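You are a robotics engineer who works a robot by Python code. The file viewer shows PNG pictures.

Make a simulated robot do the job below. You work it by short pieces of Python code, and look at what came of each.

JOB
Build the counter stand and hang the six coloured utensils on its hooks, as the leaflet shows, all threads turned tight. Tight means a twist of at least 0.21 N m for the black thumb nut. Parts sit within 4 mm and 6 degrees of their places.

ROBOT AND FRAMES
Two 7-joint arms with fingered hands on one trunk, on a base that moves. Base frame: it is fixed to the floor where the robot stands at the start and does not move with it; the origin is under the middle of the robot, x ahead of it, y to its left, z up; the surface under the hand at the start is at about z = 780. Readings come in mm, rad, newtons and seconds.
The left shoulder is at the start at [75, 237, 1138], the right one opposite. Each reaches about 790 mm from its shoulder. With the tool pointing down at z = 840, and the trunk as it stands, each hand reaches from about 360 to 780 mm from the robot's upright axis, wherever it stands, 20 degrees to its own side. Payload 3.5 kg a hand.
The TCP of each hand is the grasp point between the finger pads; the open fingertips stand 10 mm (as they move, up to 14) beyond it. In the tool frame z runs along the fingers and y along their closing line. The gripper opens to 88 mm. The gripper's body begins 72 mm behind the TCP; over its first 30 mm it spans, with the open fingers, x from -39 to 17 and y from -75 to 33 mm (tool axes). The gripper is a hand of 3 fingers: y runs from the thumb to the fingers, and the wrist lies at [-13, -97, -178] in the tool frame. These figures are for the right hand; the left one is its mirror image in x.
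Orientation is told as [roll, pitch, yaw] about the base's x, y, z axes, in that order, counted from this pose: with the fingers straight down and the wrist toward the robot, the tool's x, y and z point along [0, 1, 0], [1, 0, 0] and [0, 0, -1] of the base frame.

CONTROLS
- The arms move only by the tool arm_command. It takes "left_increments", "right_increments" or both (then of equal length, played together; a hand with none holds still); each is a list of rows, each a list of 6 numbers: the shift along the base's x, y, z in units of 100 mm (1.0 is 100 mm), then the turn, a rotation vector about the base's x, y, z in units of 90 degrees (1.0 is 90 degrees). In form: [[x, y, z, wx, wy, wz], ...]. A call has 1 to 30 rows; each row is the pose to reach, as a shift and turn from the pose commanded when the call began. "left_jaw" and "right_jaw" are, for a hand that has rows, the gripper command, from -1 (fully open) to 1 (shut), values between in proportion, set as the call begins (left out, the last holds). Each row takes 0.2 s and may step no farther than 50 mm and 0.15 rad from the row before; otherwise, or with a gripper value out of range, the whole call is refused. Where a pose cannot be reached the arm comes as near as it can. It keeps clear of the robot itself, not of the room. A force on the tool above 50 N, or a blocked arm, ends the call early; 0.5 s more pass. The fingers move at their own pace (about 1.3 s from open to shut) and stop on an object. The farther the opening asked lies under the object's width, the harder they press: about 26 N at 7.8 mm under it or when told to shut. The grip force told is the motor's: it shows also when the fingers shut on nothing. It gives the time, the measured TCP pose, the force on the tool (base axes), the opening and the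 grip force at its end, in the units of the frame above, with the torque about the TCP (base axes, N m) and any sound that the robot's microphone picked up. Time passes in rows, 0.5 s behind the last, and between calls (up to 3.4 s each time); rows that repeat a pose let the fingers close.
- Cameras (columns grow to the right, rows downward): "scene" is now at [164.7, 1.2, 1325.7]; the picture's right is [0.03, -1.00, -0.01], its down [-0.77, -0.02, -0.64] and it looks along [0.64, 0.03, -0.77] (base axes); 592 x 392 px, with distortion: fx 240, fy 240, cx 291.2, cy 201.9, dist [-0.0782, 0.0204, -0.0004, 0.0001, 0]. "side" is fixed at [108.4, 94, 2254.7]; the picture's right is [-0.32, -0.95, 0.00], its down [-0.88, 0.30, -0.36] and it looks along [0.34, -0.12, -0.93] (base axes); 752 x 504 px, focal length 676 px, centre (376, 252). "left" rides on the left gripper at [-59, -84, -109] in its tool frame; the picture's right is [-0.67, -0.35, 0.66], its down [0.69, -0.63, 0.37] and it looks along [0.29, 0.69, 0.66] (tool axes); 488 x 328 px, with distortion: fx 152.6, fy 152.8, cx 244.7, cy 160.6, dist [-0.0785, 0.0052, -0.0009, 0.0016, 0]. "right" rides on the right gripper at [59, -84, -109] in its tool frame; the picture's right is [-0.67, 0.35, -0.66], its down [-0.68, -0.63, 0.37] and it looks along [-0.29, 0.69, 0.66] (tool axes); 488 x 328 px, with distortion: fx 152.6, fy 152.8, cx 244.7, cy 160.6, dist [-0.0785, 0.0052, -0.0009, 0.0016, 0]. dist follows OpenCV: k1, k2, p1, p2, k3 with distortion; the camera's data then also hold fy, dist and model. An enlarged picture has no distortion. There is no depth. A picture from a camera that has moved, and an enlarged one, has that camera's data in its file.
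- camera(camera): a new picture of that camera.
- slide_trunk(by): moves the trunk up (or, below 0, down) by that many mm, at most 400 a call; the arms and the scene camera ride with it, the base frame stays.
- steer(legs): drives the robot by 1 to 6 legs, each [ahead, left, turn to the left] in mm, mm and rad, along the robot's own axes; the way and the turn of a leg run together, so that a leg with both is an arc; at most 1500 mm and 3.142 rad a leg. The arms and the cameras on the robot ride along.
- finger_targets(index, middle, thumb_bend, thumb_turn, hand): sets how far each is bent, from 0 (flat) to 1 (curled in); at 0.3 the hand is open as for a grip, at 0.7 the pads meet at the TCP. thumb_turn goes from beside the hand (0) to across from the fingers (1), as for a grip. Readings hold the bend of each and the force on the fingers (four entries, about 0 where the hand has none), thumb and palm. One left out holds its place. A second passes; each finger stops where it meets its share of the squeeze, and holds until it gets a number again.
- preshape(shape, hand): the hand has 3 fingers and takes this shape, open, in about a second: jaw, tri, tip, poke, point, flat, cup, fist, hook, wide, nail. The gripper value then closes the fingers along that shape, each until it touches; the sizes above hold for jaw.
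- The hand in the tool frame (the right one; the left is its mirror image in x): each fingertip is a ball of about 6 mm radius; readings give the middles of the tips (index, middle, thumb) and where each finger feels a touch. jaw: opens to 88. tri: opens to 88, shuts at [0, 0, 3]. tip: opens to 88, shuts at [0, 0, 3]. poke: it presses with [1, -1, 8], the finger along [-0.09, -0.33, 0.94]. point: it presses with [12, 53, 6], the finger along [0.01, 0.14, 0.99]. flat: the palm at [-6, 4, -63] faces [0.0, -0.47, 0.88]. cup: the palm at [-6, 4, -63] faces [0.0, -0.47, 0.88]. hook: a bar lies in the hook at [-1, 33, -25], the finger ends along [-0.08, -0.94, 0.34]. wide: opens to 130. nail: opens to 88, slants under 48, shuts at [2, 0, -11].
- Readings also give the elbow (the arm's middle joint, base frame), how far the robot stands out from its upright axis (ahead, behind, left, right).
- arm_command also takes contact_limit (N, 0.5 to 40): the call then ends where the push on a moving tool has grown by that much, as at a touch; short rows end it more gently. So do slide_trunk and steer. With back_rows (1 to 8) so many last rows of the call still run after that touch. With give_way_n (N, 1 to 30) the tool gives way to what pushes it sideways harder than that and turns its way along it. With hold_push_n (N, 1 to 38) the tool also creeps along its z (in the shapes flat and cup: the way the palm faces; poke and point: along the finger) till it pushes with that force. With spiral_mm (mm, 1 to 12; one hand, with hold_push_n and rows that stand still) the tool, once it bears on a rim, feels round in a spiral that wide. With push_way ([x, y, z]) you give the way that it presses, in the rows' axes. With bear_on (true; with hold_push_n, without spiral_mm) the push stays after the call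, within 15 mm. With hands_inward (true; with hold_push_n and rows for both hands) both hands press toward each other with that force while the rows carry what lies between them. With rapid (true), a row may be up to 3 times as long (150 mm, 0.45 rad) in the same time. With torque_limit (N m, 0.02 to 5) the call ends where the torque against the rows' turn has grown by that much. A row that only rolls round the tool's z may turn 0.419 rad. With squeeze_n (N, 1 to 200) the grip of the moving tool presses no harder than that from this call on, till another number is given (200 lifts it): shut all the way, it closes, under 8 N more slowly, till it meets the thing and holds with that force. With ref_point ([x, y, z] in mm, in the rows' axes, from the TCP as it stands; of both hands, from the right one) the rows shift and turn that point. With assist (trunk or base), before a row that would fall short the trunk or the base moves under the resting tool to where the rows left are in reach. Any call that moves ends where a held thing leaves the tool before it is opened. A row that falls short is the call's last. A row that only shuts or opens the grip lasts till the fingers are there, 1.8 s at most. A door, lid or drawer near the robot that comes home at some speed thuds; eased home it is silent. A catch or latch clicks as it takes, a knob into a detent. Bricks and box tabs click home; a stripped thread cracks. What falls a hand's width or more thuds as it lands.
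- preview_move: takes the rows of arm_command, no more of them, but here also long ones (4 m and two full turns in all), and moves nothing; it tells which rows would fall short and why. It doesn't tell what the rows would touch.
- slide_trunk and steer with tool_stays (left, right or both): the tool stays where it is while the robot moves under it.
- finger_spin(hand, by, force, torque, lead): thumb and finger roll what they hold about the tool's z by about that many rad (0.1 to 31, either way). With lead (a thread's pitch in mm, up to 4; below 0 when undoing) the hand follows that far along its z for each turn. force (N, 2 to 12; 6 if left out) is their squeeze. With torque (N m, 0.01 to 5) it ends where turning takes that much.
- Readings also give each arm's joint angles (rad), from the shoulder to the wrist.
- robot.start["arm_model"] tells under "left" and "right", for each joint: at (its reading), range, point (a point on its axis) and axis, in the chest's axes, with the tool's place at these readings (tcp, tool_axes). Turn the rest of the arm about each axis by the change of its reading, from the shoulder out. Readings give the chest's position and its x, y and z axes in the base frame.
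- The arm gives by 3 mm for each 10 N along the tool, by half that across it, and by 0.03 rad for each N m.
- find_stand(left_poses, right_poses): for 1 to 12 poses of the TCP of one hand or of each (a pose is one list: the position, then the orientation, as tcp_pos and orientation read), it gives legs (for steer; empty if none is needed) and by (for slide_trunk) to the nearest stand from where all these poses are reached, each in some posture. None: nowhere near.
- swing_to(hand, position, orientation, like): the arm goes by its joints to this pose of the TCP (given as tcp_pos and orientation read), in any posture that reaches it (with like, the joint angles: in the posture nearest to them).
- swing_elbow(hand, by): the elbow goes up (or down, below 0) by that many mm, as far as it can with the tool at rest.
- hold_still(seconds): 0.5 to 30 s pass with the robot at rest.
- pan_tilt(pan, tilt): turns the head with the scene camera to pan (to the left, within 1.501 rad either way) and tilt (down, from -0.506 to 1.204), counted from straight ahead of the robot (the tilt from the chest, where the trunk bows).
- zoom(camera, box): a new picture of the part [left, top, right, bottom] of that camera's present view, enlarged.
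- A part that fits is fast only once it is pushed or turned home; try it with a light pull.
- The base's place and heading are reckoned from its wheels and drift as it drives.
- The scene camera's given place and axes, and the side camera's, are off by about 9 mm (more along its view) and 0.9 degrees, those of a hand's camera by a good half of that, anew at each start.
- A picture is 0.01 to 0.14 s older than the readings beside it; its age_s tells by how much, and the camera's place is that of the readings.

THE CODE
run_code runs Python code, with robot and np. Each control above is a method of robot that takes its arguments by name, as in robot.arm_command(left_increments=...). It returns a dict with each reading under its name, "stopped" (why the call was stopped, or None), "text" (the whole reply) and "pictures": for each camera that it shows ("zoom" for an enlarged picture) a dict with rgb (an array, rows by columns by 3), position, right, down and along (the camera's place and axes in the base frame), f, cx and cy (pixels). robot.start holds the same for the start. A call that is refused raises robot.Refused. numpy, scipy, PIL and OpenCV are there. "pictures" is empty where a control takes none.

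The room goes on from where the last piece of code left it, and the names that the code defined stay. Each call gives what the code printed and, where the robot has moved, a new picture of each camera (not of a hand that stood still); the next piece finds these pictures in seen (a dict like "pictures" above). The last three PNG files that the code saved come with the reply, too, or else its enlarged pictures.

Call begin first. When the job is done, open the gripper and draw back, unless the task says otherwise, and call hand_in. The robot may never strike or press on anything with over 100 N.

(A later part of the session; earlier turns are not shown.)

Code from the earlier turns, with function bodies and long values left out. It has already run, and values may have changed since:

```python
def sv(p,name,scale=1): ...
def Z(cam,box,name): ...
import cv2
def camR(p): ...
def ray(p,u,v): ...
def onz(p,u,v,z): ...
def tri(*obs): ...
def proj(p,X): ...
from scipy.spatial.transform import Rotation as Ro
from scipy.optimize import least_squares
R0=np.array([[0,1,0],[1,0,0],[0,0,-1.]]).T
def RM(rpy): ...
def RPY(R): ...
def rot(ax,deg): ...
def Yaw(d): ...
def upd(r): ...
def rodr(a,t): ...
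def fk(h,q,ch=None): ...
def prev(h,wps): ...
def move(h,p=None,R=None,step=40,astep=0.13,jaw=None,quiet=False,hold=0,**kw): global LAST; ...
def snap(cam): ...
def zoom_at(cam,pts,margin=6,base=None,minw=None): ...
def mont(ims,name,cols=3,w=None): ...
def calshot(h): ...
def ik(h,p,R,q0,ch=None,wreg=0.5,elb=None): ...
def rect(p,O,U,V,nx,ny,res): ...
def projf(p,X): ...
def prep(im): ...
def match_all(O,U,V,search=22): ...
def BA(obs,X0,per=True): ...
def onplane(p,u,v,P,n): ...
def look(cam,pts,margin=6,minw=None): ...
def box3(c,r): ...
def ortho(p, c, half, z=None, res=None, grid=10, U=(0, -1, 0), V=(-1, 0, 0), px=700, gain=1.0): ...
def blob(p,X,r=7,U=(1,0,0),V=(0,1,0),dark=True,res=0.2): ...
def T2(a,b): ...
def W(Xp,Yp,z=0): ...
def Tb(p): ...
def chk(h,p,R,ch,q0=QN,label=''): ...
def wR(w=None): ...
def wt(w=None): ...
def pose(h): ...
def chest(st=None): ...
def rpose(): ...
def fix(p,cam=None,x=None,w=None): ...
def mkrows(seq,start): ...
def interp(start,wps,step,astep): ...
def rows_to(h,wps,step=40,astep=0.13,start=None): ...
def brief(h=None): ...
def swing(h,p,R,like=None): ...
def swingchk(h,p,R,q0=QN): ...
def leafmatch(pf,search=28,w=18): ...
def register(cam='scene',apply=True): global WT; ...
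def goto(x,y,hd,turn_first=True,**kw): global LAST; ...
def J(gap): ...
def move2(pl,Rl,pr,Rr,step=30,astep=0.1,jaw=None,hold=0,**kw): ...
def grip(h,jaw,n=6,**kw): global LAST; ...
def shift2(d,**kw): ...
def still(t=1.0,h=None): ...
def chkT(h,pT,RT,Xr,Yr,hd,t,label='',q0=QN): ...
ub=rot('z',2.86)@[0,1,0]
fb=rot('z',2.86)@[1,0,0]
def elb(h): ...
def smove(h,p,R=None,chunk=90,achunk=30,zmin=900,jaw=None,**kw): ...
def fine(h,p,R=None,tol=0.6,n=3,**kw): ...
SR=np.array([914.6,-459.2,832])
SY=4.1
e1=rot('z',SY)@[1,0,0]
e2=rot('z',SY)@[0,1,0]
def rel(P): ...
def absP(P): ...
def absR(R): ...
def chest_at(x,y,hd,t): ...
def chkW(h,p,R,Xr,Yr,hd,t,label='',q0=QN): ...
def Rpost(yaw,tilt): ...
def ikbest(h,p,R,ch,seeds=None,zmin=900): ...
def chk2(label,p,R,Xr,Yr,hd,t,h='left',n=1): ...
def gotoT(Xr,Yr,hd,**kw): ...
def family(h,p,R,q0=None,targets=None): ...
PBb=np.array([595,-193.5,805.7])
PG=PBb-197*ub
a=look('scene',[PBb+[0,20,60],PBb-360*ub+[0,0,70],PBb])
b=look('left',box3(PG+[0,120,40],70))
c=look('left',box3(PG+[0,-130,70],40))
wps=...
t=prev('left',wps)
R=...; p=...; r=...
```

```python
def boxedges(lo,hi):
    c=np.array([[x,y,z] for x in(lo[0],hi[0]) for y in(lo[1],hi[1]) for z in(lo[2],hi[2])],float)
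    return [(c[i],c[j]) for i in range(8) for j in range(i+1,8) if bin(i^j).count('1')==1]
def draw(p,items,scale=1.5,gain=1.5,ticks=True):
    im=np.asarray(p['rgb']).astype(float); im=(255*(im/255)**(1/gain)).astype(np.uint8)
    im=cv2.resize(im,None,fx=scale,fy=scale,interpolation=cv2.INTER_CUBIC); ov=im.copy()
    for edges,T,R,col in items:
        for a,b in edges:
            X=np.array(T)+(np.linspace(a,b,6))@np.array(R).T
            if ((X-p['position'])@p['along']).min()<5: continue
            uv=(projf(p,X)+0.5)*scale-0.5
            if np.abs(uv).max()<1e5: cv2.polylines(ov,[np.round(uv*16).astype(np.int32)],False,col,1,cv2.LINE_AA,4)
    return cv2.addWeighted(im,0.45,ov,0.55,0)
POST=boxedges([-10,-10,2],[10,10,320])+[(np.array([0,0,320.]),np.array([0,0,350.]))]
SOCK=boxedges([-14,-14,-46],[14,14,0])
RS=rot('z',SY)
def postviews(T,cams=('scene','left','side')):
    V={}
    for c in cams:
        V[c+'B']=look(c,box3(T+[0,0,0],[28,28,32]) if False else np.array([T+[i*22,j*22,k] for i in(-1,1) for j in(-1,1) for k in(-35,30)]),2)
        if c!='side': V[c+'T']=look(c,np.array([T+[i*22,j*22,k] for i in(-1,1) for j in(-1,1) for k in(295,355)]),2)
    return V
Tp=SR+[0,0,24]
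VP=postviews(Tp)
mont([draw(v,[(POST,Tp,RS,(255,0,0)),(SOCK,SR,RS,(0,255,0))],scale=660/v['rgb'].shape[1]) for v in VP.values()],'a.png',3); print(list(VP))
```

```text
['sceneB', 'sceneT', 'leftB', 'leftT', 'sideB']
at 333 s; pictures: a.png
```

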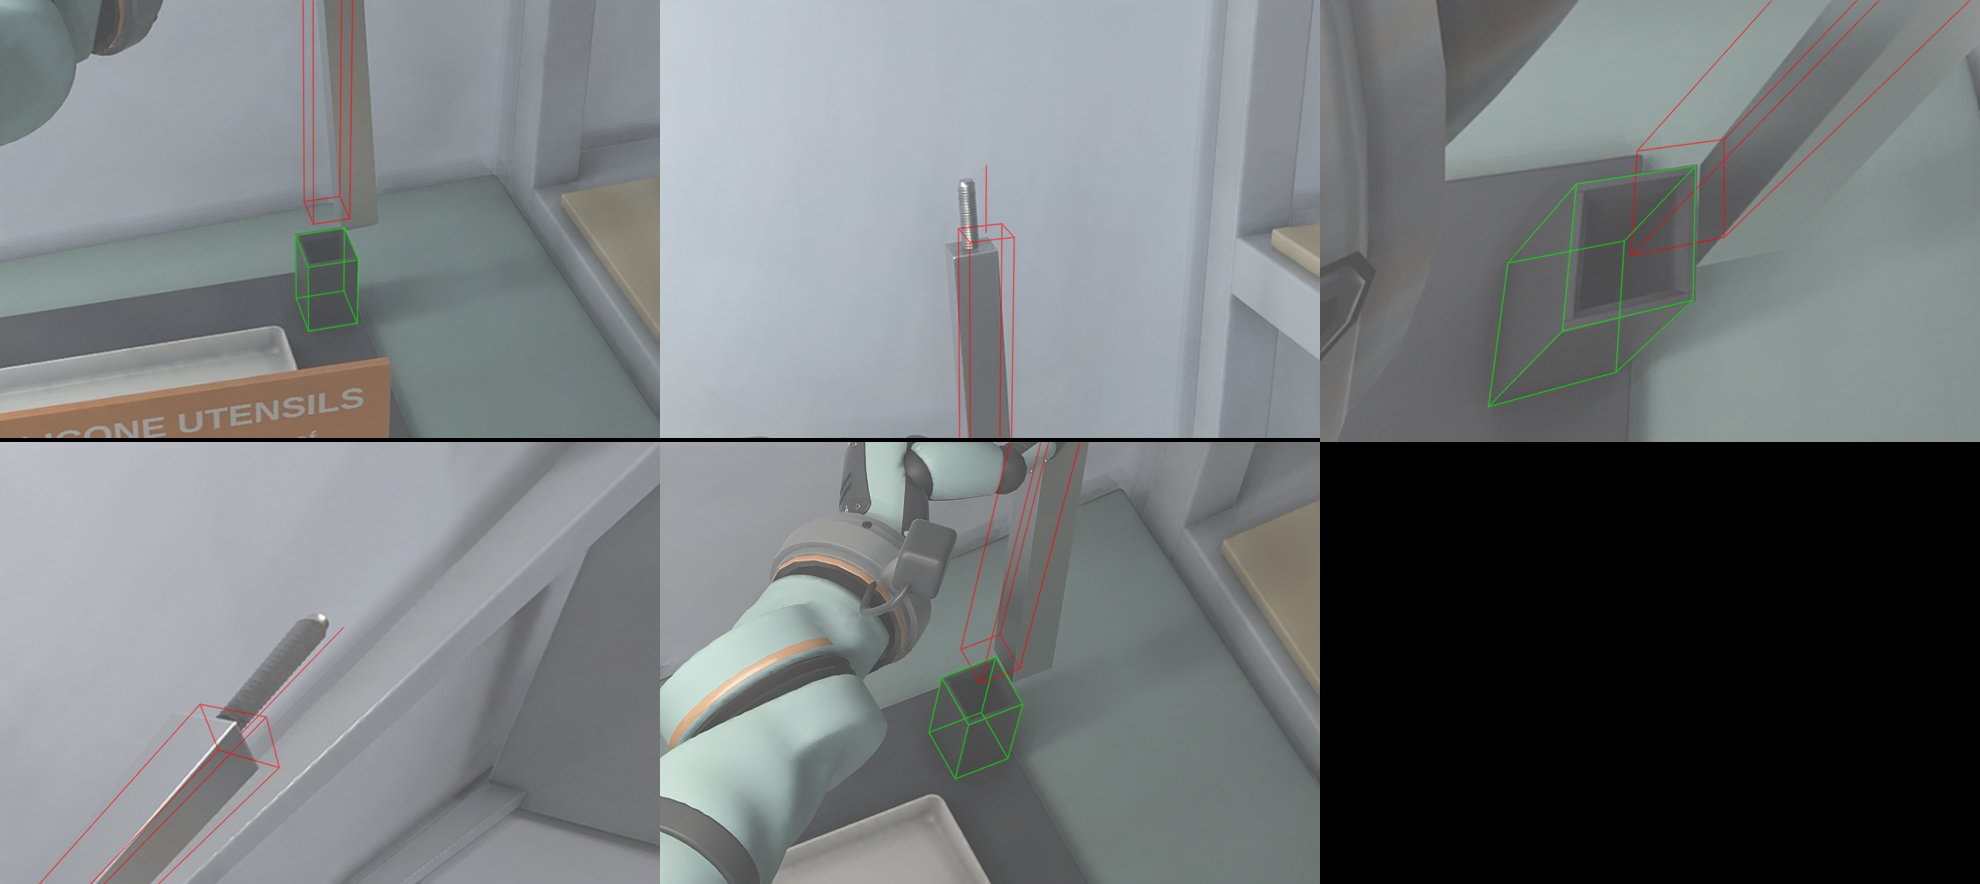

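```python
def fitpose(obs,T0,R0_,wprior=None):
    # obs: (picture,(u,v) in a display of width w, model point, w)
    def f(x):
        R=Ro.from_rotvec(x[3:]/100).as_matrix()@R0_; T=T0+x[:3]; out=[]
        for p,uv,X,w in obs:
            s_=p['rgb'].shape[1]/w; out.append((projf(p,T+R@np.array(X,float))[0]-((np.array(uv)+0.5)*s_-0.5))/s_)
        out.append(x*(0.01 if wprior is None else np.array(wprior)))
        return np.concatenate(out)
    s_=least_squares(f,np.zeros(6),loss='soft_l1',f_scale=2); x=s_.x
    print('res',np.round(s_.fun[:-6].reshape(-1,2),1).tolist())
    return T0+x[:3],Ro.from_rotvec(x[3:]/100).as_matrix()@R0_
o=[(VP['sceneB'],(377,222),(-10,-10,2),660),(VP['sceneB'],(340,228),(-10,10,2),660),
(VP['sceneT'],(298,259),(-10,10,320),660),(VP['sceneT'],(337,252),(-10,-10,320),660),(VP['sceneT'],(287,245),(10,10,320),660),(VP['sceneT'],(306,180),(0,0,350),660),
(VP['leftB'],(379,165),(10,10,2),660),(VP['leftB'],(375,267),(-10,10,2),660),(VP['leftB'],(480,249),(-10,-10,2),660),
(VP['leftT'],(236,280),(-10,10,320),660),(VP['leftT'],(258,326),(-10,-10,320),660),(VP['leftT'],(173,270),(10,10,320),660),(VP['leftT'],(321,177),(0,0,350),660),
(VP['sideB'],(392,225),(-10,-10,2),660),(VP['sideB'],(353,240),(-10,10,2),660)]
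T,R=fitpose(o,Tp,RS); print(RS.T@(T-SR),np.degrees(Ro.from_matrix(RS.T@R).as_rotvec()))
def inhand(h,T,R):
    p,Q=pose(h); return Q.T@(T-p),Q.T@R
def tcp_for(IH,T,R):
    Q=R@IH[1].T; return np.array(T)-Q@IH[0],Q
def objpose(h,IH):
    p,Q=pose(h); return p+Q@IH[0],Q@IH[1]
IH=inhand('left',T,R); print(IH[0])
p,Q=tcp_for(IH,SR+[0,0,10],RS)
move('left',p,Q,step=6,astep=0.03); fine('left',p,Q); still(0.5,'left')
T,R=objpose('left',IH); print(RS.T@(T-SR),np.degrees(Ro.from_matrix(RS.T@R).as_rotvec()))
VP=postviews(T)
mont([draw(v,[(POST,T,R,(255,0,0)),(SOCK,SR,RS,(0,255,0))],scale=660/v['rgb'].shape[1]) for v in VP.values()],'a.png',3)
```

```text
res [[2.9, 2.1], [3.5, 3.0], [-4.1, -0.6], [1.5, -1.3], [-2.6, -0.6], [0.0, 0.7], [0.5, 0.2], [0.4, -0.9], [-16.6, -0.8], [0.8, -0.2], [2.6, 0.6], [0.5, -2.0], [-2.2, 1.6], [0.4, 0.4], [-0.5, 1.0]]
[ -3.2 -16.5  18.9] [-4.2  0.4 -1.7]
[201.   -2.5  33. ]
left: p=[ 917.1 -456.  1045. ] rpy=[-80.9  -0.1   5.7] F=[ 0.3 -0.4 -2.4] T=[-0.01, 0.02, 0.0] gap=12.7 grip=25.9 el=[ 586.  -96. 1093.] q=[0.93, 1.02, -0.73, 1.06, 1.06, -0.06, 1.71]
left: p=[ 916.8 -457.8 1045.7] rpy=[-80.8   0.    6.1] F=[ 0.7  0.5 -2.4] T=[0.0, 0.02, 0.01] gap=12.7 grip=25.9 el=[ 587.  -97. 1084.] q=[0.91, 1.0, -0.66, 1.07, 1.04, -0.11, 1.71]
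left meanF [0.07, -0.15, -1.5] F [-0.4, 0.7, -2.2] T [0.03, -0.01, 0.0] ff [16.4, 9.0, 0.0, 0.0, 25.0, 0.0] touch [[-2.4, 10.5, 2.5], [7.7, 10.3, 2.5], [1.1, -10.1, 1.4]]
[ 0.3  0.4 10.1] [0.1 0.2 0.2]
at 337 s; pictures: scene, left, side, a.png
```

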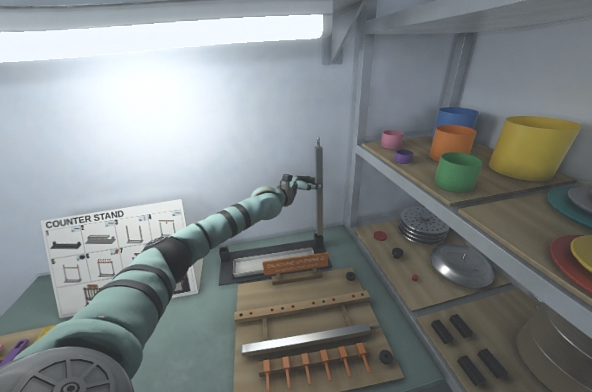

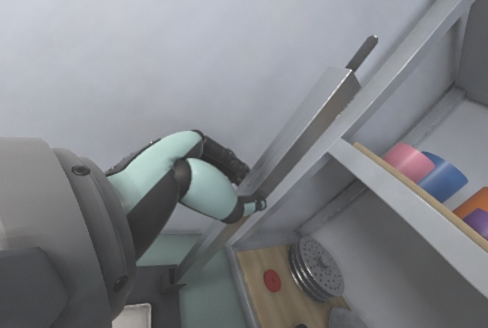

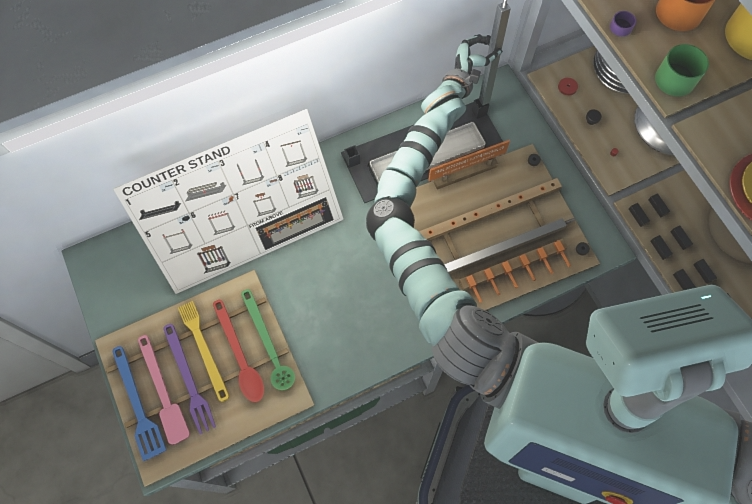

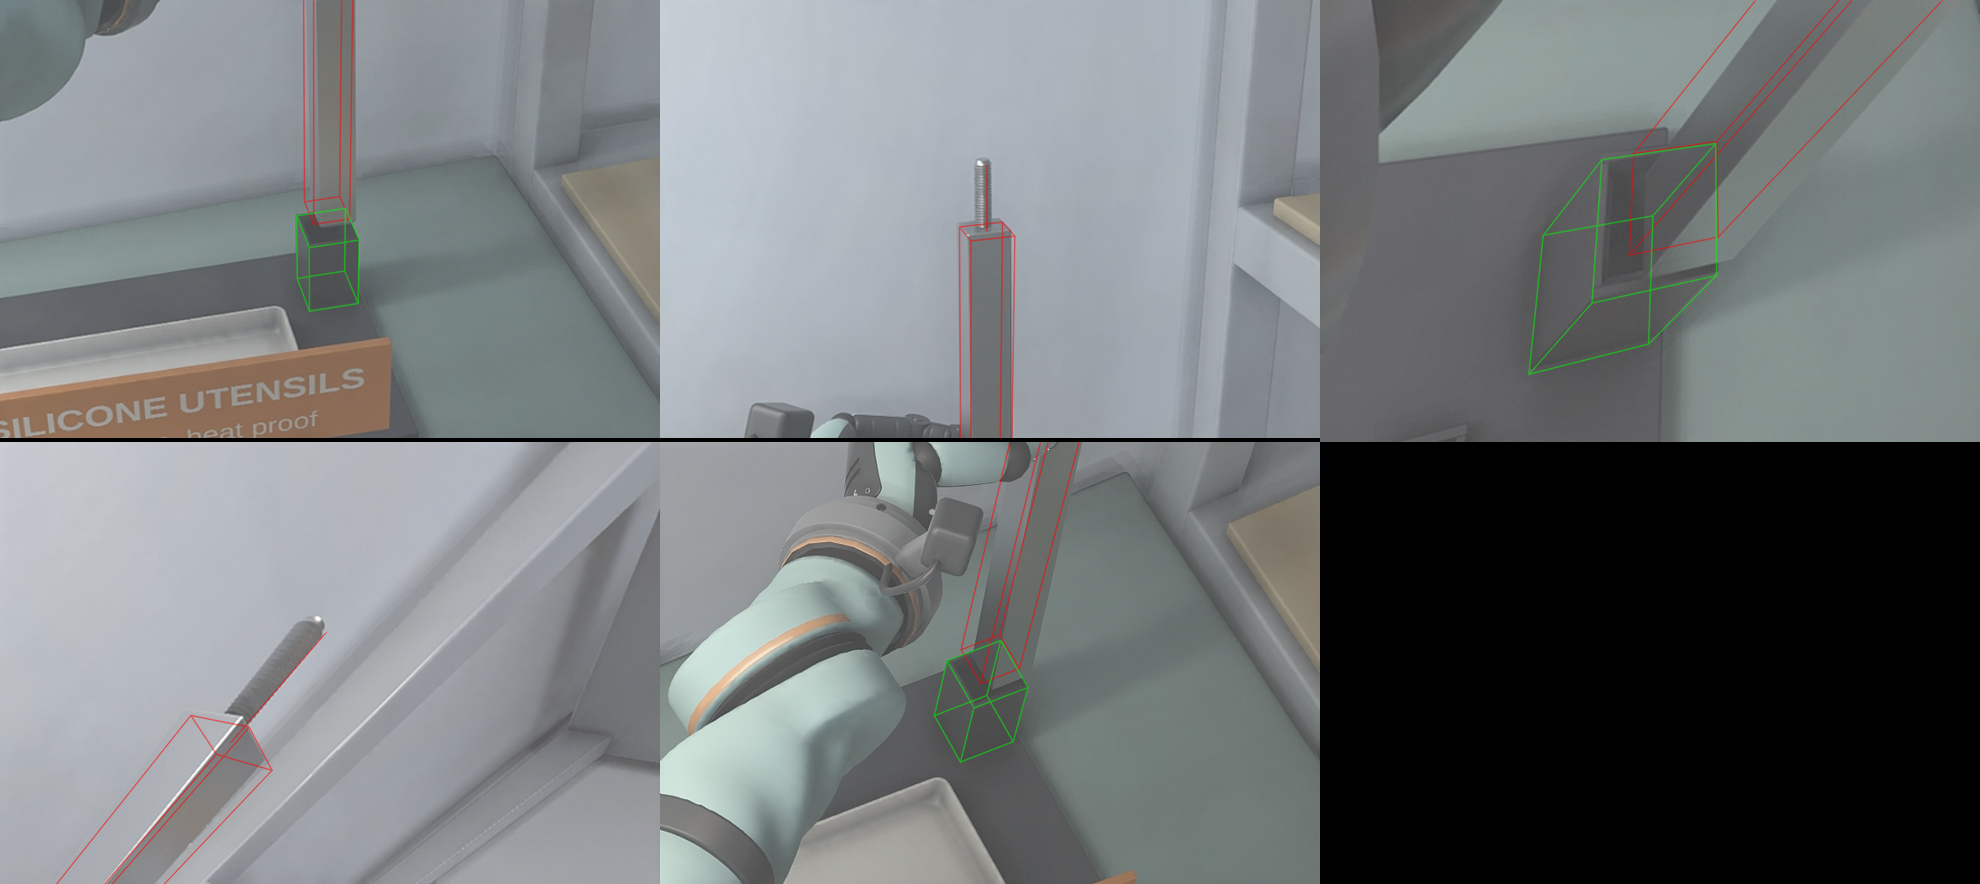

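```python
o=[(VP['sceneB'],(356,219),(-10,-10,2),660),(VP['sceneB'],(320,226),(-10,10,2),660),
(VP['sceneT'],(308,236),(-10,10,320),660),(VP['sceneT'],(350,230),(-10,-10,320),660),(VP['sceneT'],(298,223),(10,10,320),660),(VP['sceneT'],(322,160),(0,0,350),660),
(VP['leftB'],(328,175),(10,10,2),660),(VP['leftB'],(330,280),(-10,10,2),660),(VP['leftB'],(413,260),(-10,-10,2),660),
(VP['leftT'],(243,274),(-10,10,320),660),(VP['leftT'],(184,268),(10,10,320),660),(VP['leftT'],(318,179),(0,0,350),660),
(VP['sideB'],(369,236),(-10,-10,2),660),(VP['sideB'],(331,250),(-10,10,2),660),(VP['sideB'],(315,215),(10,10,2),660)]
T,R=fitpose(o,T,R); print(RS.T@(T-SR),np.degrees(Ro.from_matrix(RS.T@R).as_rotvec()))
IH=inhand('left',T,R); print(IH[0])
# keep the hand's attitude, only centre the foot
p,Q=pose('left'); d=SR+[0,0,4]-T
move('left',p+d,Q,step=3); fine('left',p+d,Q); still(0.5,'left')
T,R=objpose('left',IH); print(RS.T@(T-SR),np.degrees(Ro.from_matrix(RS.T@R).as_rotvec()))
VP=postviews(T)
mont([draw(VP[k],[(POST,T,R,(255,0,0))],scale=660/VP[k]['rgb'].shape[1]) for k in('sceneB','leftB','sideB')]+[draw(VP[k],[],scale=660/VP[k]['rgb'].shape[1]) for k in('sceneB','leftB','sideB')],'a.png',3)
```

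```text
res [[1.4, 2.6], [1.2, 1.1], [-1.6, -0.4], [0.5, 0.4], [-2.2, -0.3], [-0.2, -0.5], [0.0, 0.4], [-6.2, -0.7], [0.5, 1.1], [0.7, 0.5], [1.5, -1.3], [-0.8, 1.7], [1.9, -4.5], [0.7, -3.8], [-2.4, -2.2]]
[-5.5 -2.8 11.7] [-0.6  1.7 -0.7]
[199.   -8.3  35.6]
left: p=[ 921.4 -454.2 1038. ] rpy=[-80.8  -0.1   6.1] F=[-0.2  0.6 -1.4] T=[-0.01, 0.02, -0.03] gap=12.3 grip=25.6 el=[ 590. -103. 1092.] q=[0.94, 1.02, -0.76, 1.03, 1.08, -0.03, 1.69]
left: p=[ 923.9 -456.  1038.6] rpy=[-80.8  -0.1   6.1] F=[ 0.1 -0.3 -1.2] T=[0.01, -0.03, 0.0] gap=12.4 grip=26.1 el=[ 589. -102. 1102.] q=[0.97, 1.03, -0.83, 1.01, 1.1, -0.0, 1.7]
left meanF [-0.11, 0.16, -2.08] F [-0.7, 0.0, -1.7] T [-0.02, 0.01, -0.02] ff [16.0, 8.7, 0.0, 0.0, 24.8, 0.0] touch [[-4.6, 9.5, 3.3], [8.6, 9.6, 2.0], [1.1, -9.9, 2.1]]
[ 1.8 -1.1  4.5] [-0.6  1.7 -0.7]
at 341 s; pictures: scene, left, side, a.png
```

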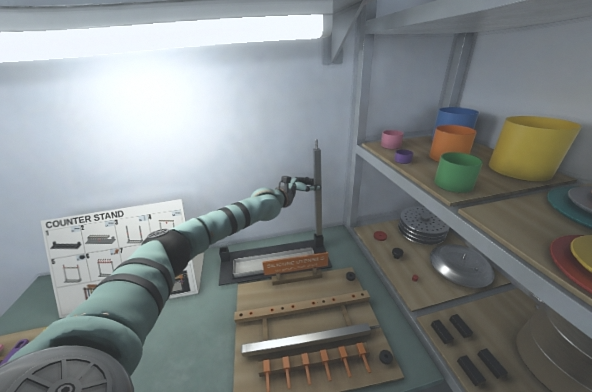

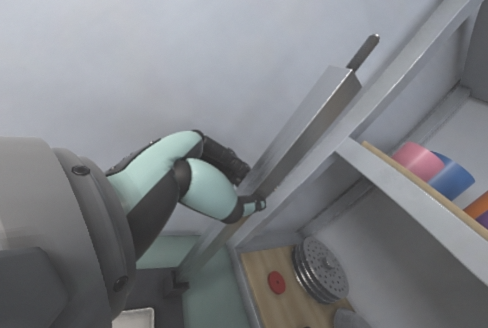

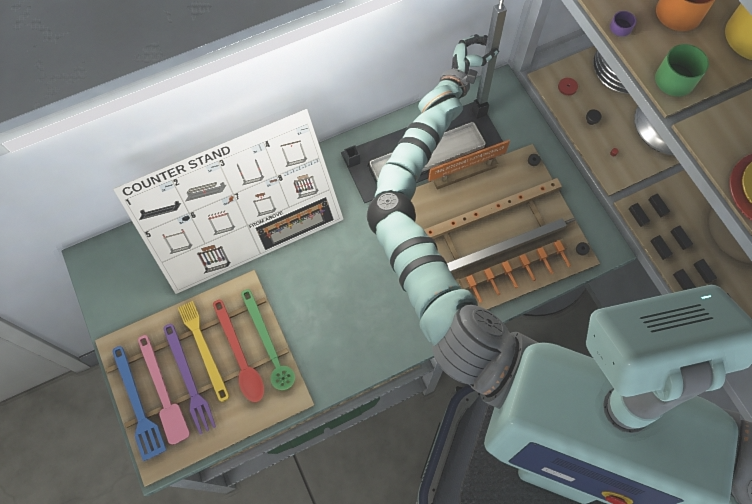

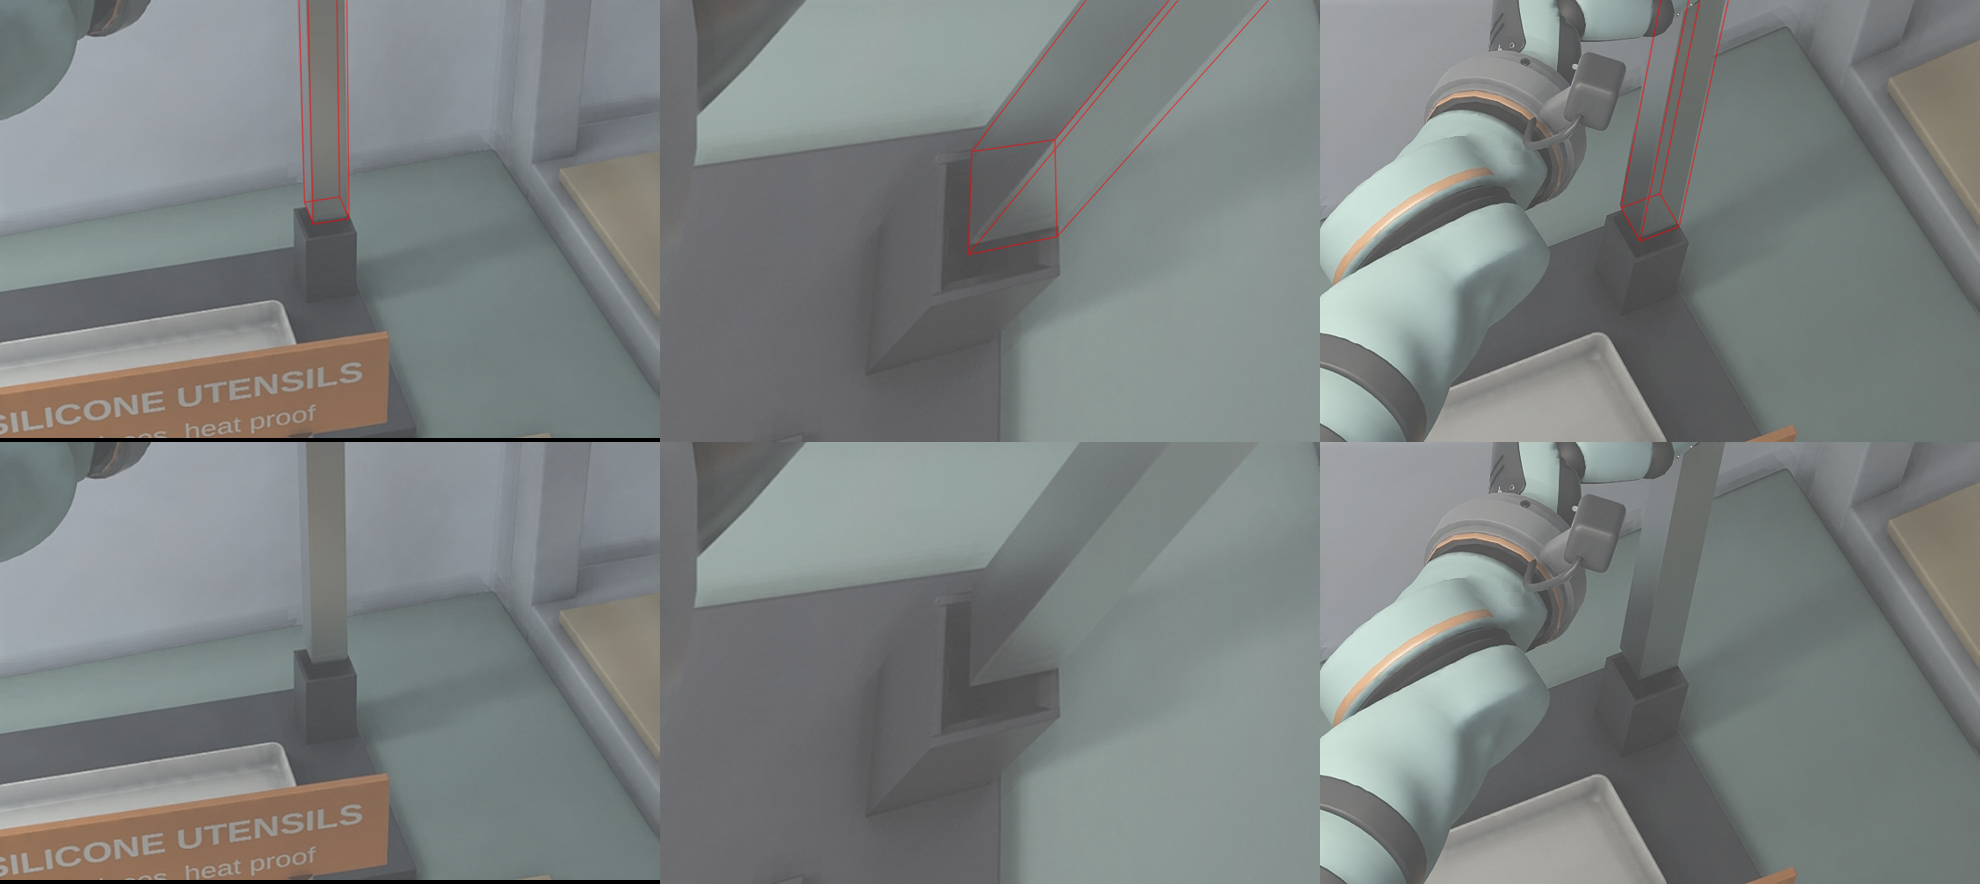

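```python
p,Q=pose('left')
fine('left',p-2.8*e1+1.0*e2,Q)
p,Q=pose('left')
r=move('left',p+[0,0,-16],Q,step=2,contact_limit=4)
still(0.5,'left')
T,R=objpose('left',IH); print(RS.T@(T-SR))
VP=postviews(T)
mont([draw(VP[k],[(POST,SR+[0,0,T[2]-832],RS,(255,0,0))],scale=660/VP[k]['rgb'].shape[1]) for k in VP],'a.png',3)
```

```text
left: p=[ 921.1 -456.  1037.9] rpy=[-80.7  -0.2   6.1] F=[ 0.5  0.5 -1. ] T=[-0.03, -0.02, -0.01] gap=12.7 grip=26.3 el=[ 589.  -98. 1090.] q=[0.95, 1.02, -0.76, 1.02, 1.08, -0.03, 1.68]
left: p=[ 921.5 -457.5 1022.7] rpy=[-80.7  -0.3   6.1] F=[ 0.4  0.  -1.9] T=[0.0, -0.03, 0.02] gap=12.7 grip=25.7 el=[ 590. -104. 1086.] q=[0.95, 1.0, -0.81, 0.99, 1.08, 0.02, 1.67]
left meanF [-0.1, -0.33, -1.82] F [0.6, 0.4, -2.0] T [0.0, -0.03, 0.0] ff [16.1, 8.7, 0.1, 0.0, 24.4, 0.0] touch [[-4.1, 10.5, 2.8], [10.1, 10.1, 1.3], [1.3, -9.6, 1.5]]
[ -0.2  -2.3 -11.4]
at 345 s; pictures: scene, left, side, a.png
```

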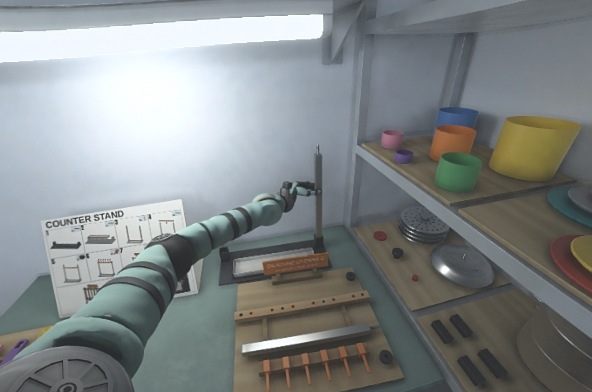

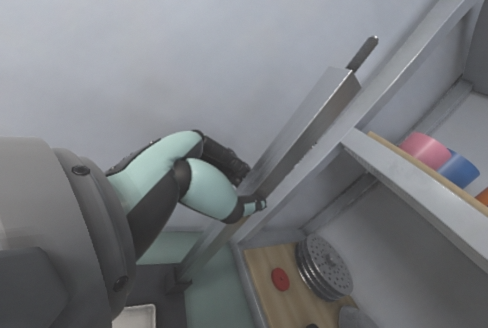

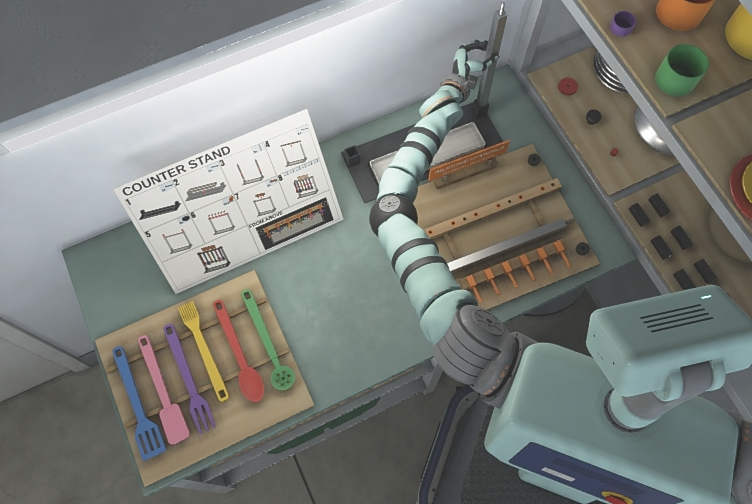

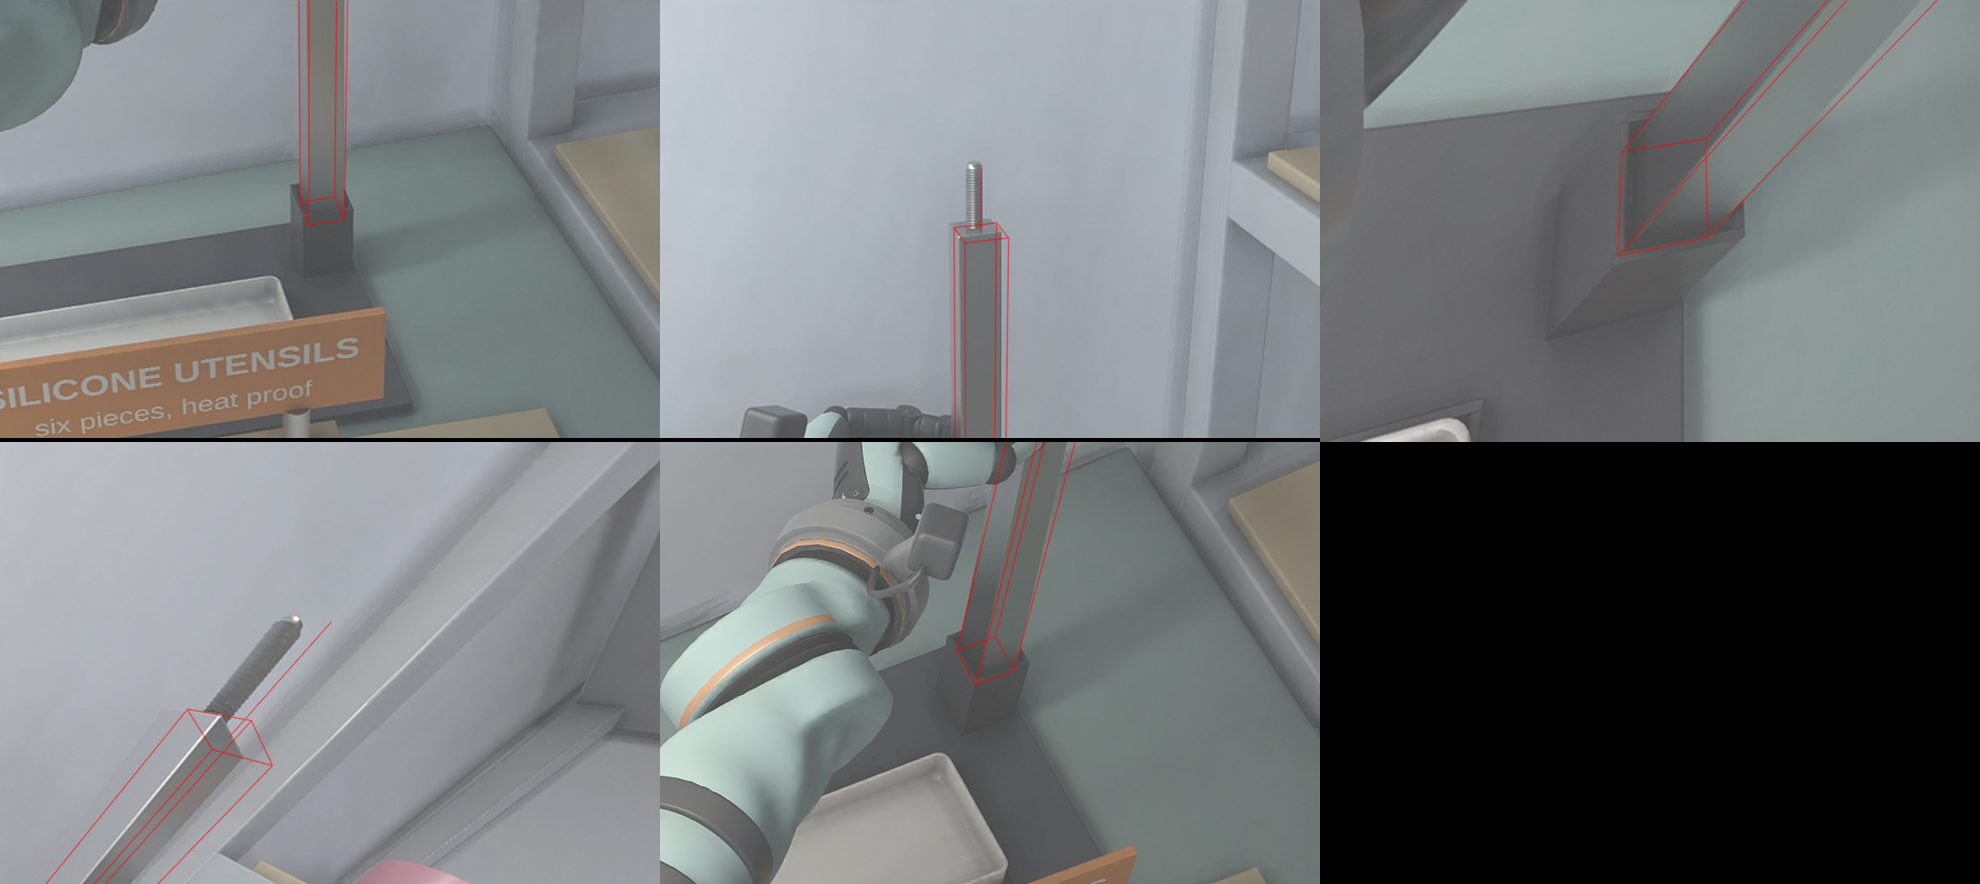

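```python
def px(p,uv,w):
    s_=p['rgb'].shape[1]/w; return (p,*((np.array(uv)+0.5)*s_-0.5))
tip,e=tri(px(VP['sceneT'],(314,163),660),px(VP['leftT'],(295,180),660)); d=tip-SR; print(RS.T@d,e)
p,Q=pose('left'); d[2]=0
move('left',p-d*0.56,Q,step=2)
p,Q=pose('left')
r=move('left',p+[0,0,-40],Q,step=2,contact_limit=8)
still(0.5,'left'); print(r['text'][-300:])
T,R=objpose('left',IH); print(RS.T@(T-SR))
```

```text
[  8.2   0.9 338.2] [0.0, 0.0]
left: p=[ 916.8 -455.4 1023.1] rpy=[-80.7  -0.3   6.1] F=[ 0.9 -0.1 -1. ] T=[0.02, -0.05, 0.01] gap=12.7 grip=26.3 el=[ 587. -101. 1081.] q=[0.9, 0.98, -0.72, 1.02, 1.06, -0.02, 1.65]
left: p=[ 917.4 -458.1  989.8] rpy=[-80.7  -0.4   6.2] F=[-0.4 -0.2  1.3] T=[0.0, -0.04, 0.01] gap=12.7 grip=26.0 el=[ 585. -112. 1074.] q=[0.93, 0.95, -0.84, 0.93, 1.02, 0.11, 1.68]
STOPPED: stopped in row 20 (left hand): the force on the tool changed by as much as was asked; the commanded pose now lies on the row's line, as far along as the tool got
left meanF [-0.01, 0.07, 2.44] F [0.7, -0.6, 3.6] T [0.0, -0.08, -0.02] ff [16.0, 9.0, 0.1, 0.1, 24.8, 0.1] touch [[-3.7, 11.2, 3.3], [10.1, 9.8, 1.9], [0.8, -9.6, 2.3]]
 -273.8, 1177.0]
chest axes: [[0.7605, -0.64, -0.1102], [0.6439, 0.7651, -0.0002], [0.0845, -0.0708, 0.9939]]
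head pan, tilt: [0.6, 0.452]
stopped in row 20 (left hand): the force on the tool changed by as much as was asked; the commanded pose now lies on the row's line, as far along as the tool got
[ -4.3  -2.5 -44.5]
at 351 s; pictures: scene, left, side
```

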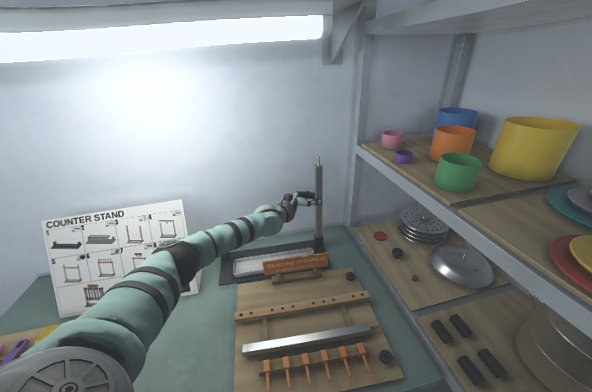

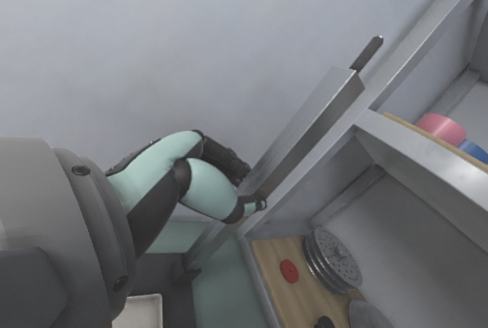

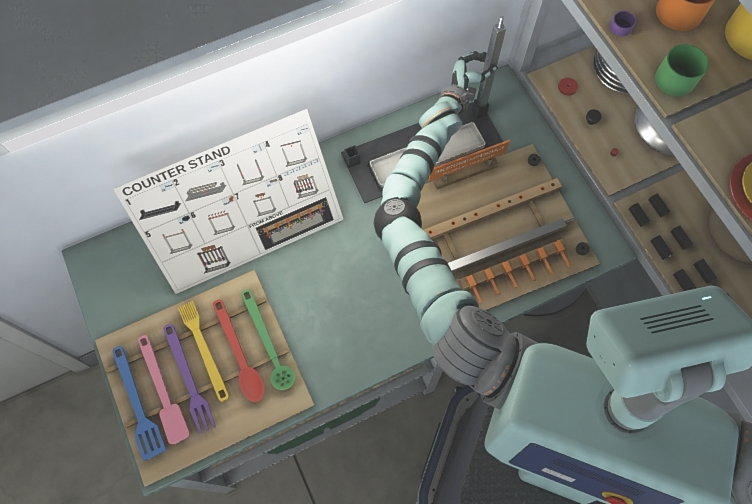

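```python
def sounds(r):
    return [l for l in r['text'].split('\n') if 'sound' in l.lower() or 'click' in l.lower() or 'heard' in l.lower() or 'thud' in l.lower()]
p,Q=pose('left')
r=move('left',p+[0,0,-7],Q,step=1,contact_limit=14); print(sounds(r))
still(0.5,'left')
Tv=SR+[0,0,-46]
VP=postviews(Tv)
mont([draw(VP[k],[(POST,Tv,RS,(255,0,0))],scale=660/VP[k]['rgb'].shape[1]) for k in VP],'a.png',3)
```

```text
left: p=[ 917.  -457.   987.5] rpy=[-81.1  -0.7   6.1] F=[ 1.4 -0.8 10.9] T=[-0.01, -0.14, -0.01] gap=12.7 grip=26.0 el=[ 586. -115. 1077.] q=[0.93, 0.95, -0.86, 0.91, 1.02, 0.14, 1.68]
[]
left meanF [0.79, -0.49, 10.02] F [1.7, -0.3, 10.6] T [0.03, -0.15, -0.02] ff [16.9, 8.6, 0.0, 0.0, 24.0, 0.0] touch [[-3.0, 9.8, 4.0], [9.5, 10.0, 2.4], [-1.3, -9.9, 1.5]]
at 353 s; pictures: scene, side, a.png
```

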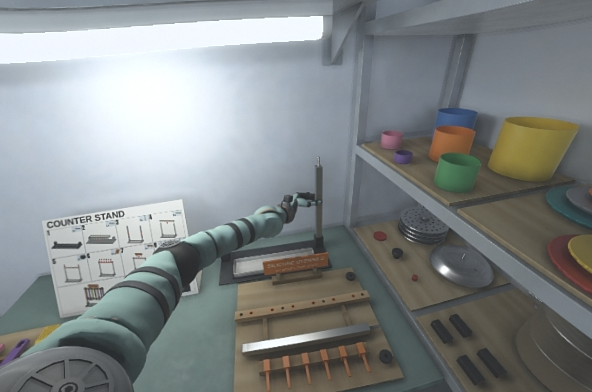

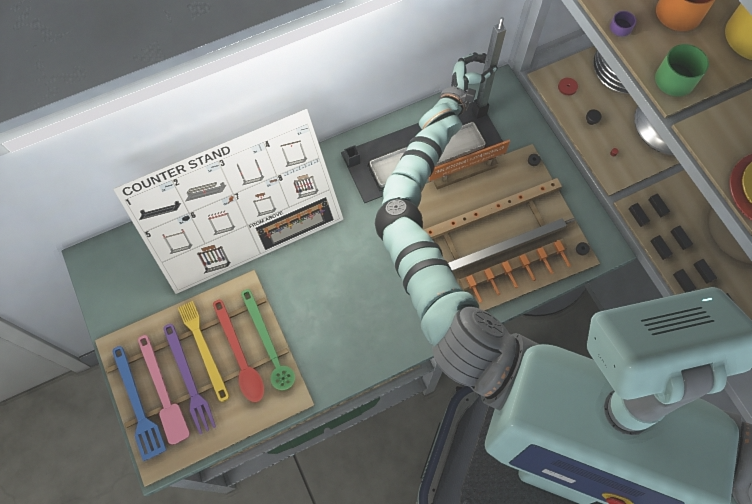

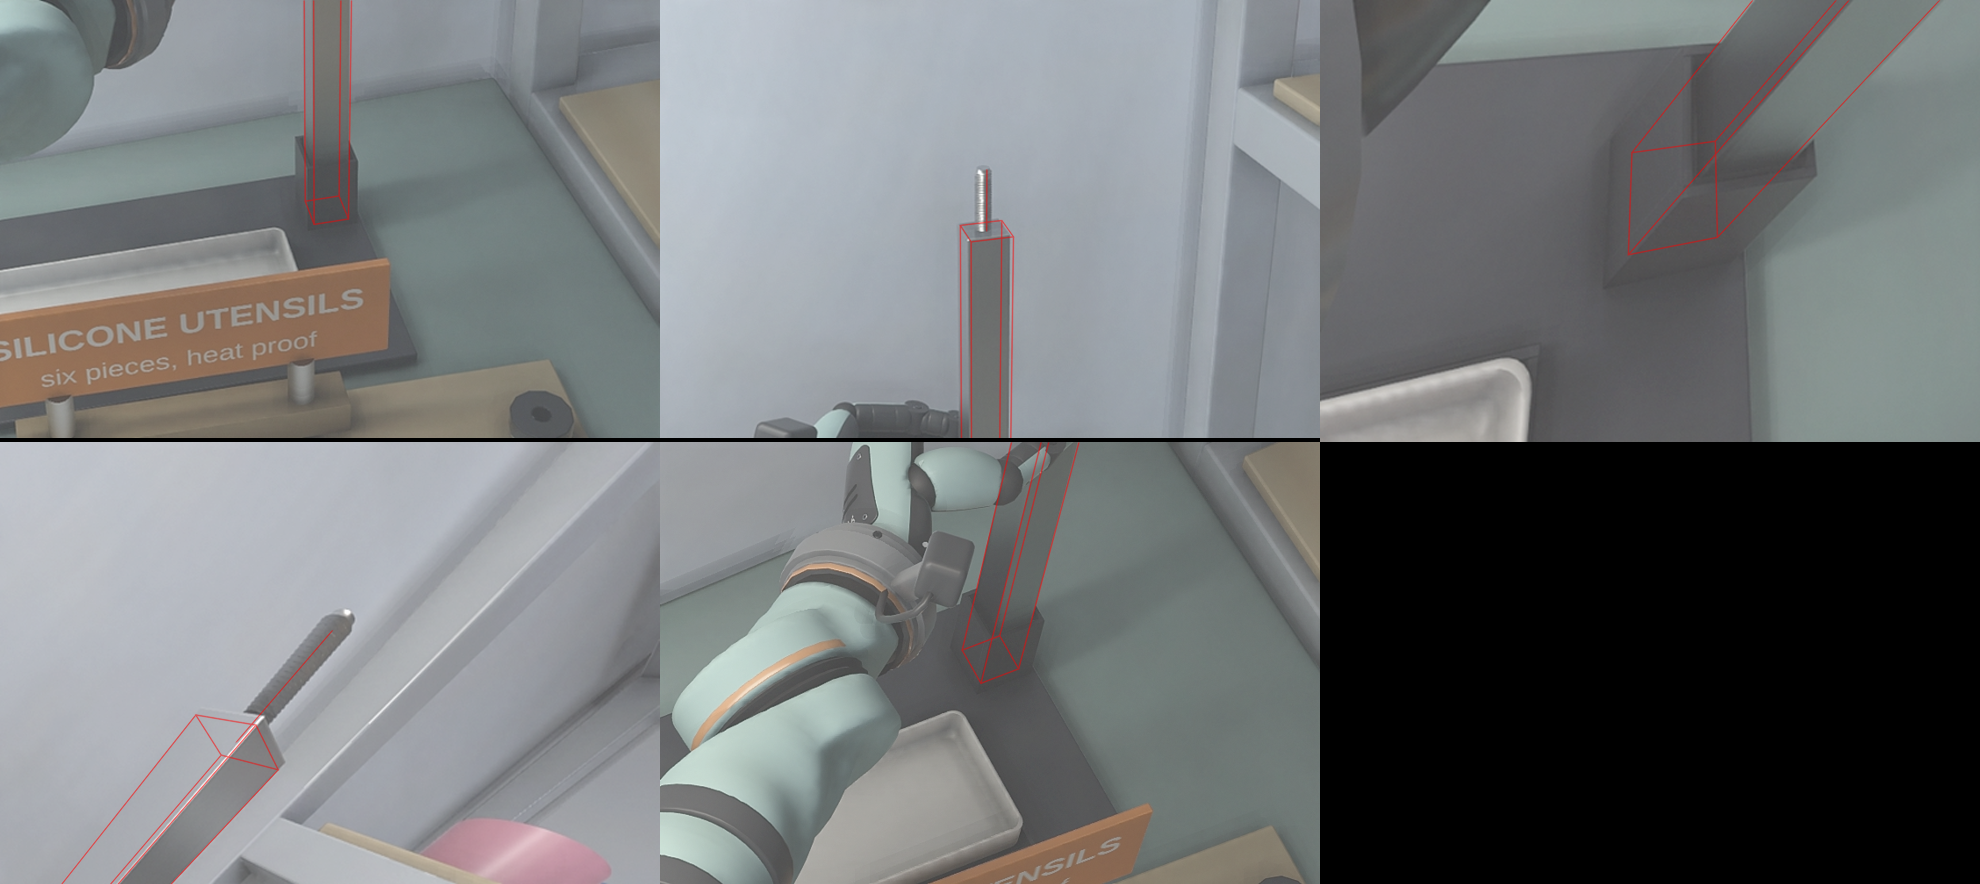

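```python
p,Q=pose('left')
move('left',p+[0,0,4],Q,step=1,quiet=True); still(0.5,'left')
grip('left',J(50),4)
p,Q=pose('left')
move('left',p+70*e2-10*e1+[0,0,25],Q,step=12,contact_limit=4)
upd(robot.hold_still(seconds=0.5))
VP=postviews(Tv); VP['sideT']=look('side',box3(Tv+[0,0,335],25),2)
mont([draw(VP[k],[(POST,Tv,RS,(255,0,0))],scale=660/VP[k]['rgb'].shape[1]) for k in ('sceneT','leftT','sideT')],'a.png',3)
```

```text
left meanF [-0.01, -0.2, 3.32] F [-0.7, -0.3, 3.8] T [0.01, 0.04, 0.0] ff [16.6, 7.8, 0.1, 0.0, 24.6, 0.0] touch [[-5.2, 10.1, 3.5], [9.5, 9.5, 2.2], [-0.7, -10.6, 1.7]]
left: p=[ 916.4 -457.3  986.4] rpy=[-80.7  -0.3   6.1] F=[-0.3  0.3  0.7] T=[-0.01, -0.04, 0.0] gap=48.8 grip=0.0 el=[ 584. -110. 1076.] q=[0.92, 0.95, -0.84, 0.93, 1.02, 0.11, 1.68]
   tips [[-4.5, 30.6, 4.3], [9.0, 31.1, 3.5], [0.7, -32.4, 2.1]] ff [0.0, 0.0, 0.0, 0.0, 0.0, 0.1] []
left: p=[ 900.3 -388.6 1010.7] rpy=[-80.7  -0.2   6.2] F=[0.  1.1 0.5] T=[0.03, -0.01, 0.01] gap=48.8 grip=0.0 el=[ 569.  -37. 1080.] q=[0.69, 1.13, -0.61, 1.22, 1.07, 0.02, 1.65]
at 362 s; pictures: scene, left, side, a.png
```

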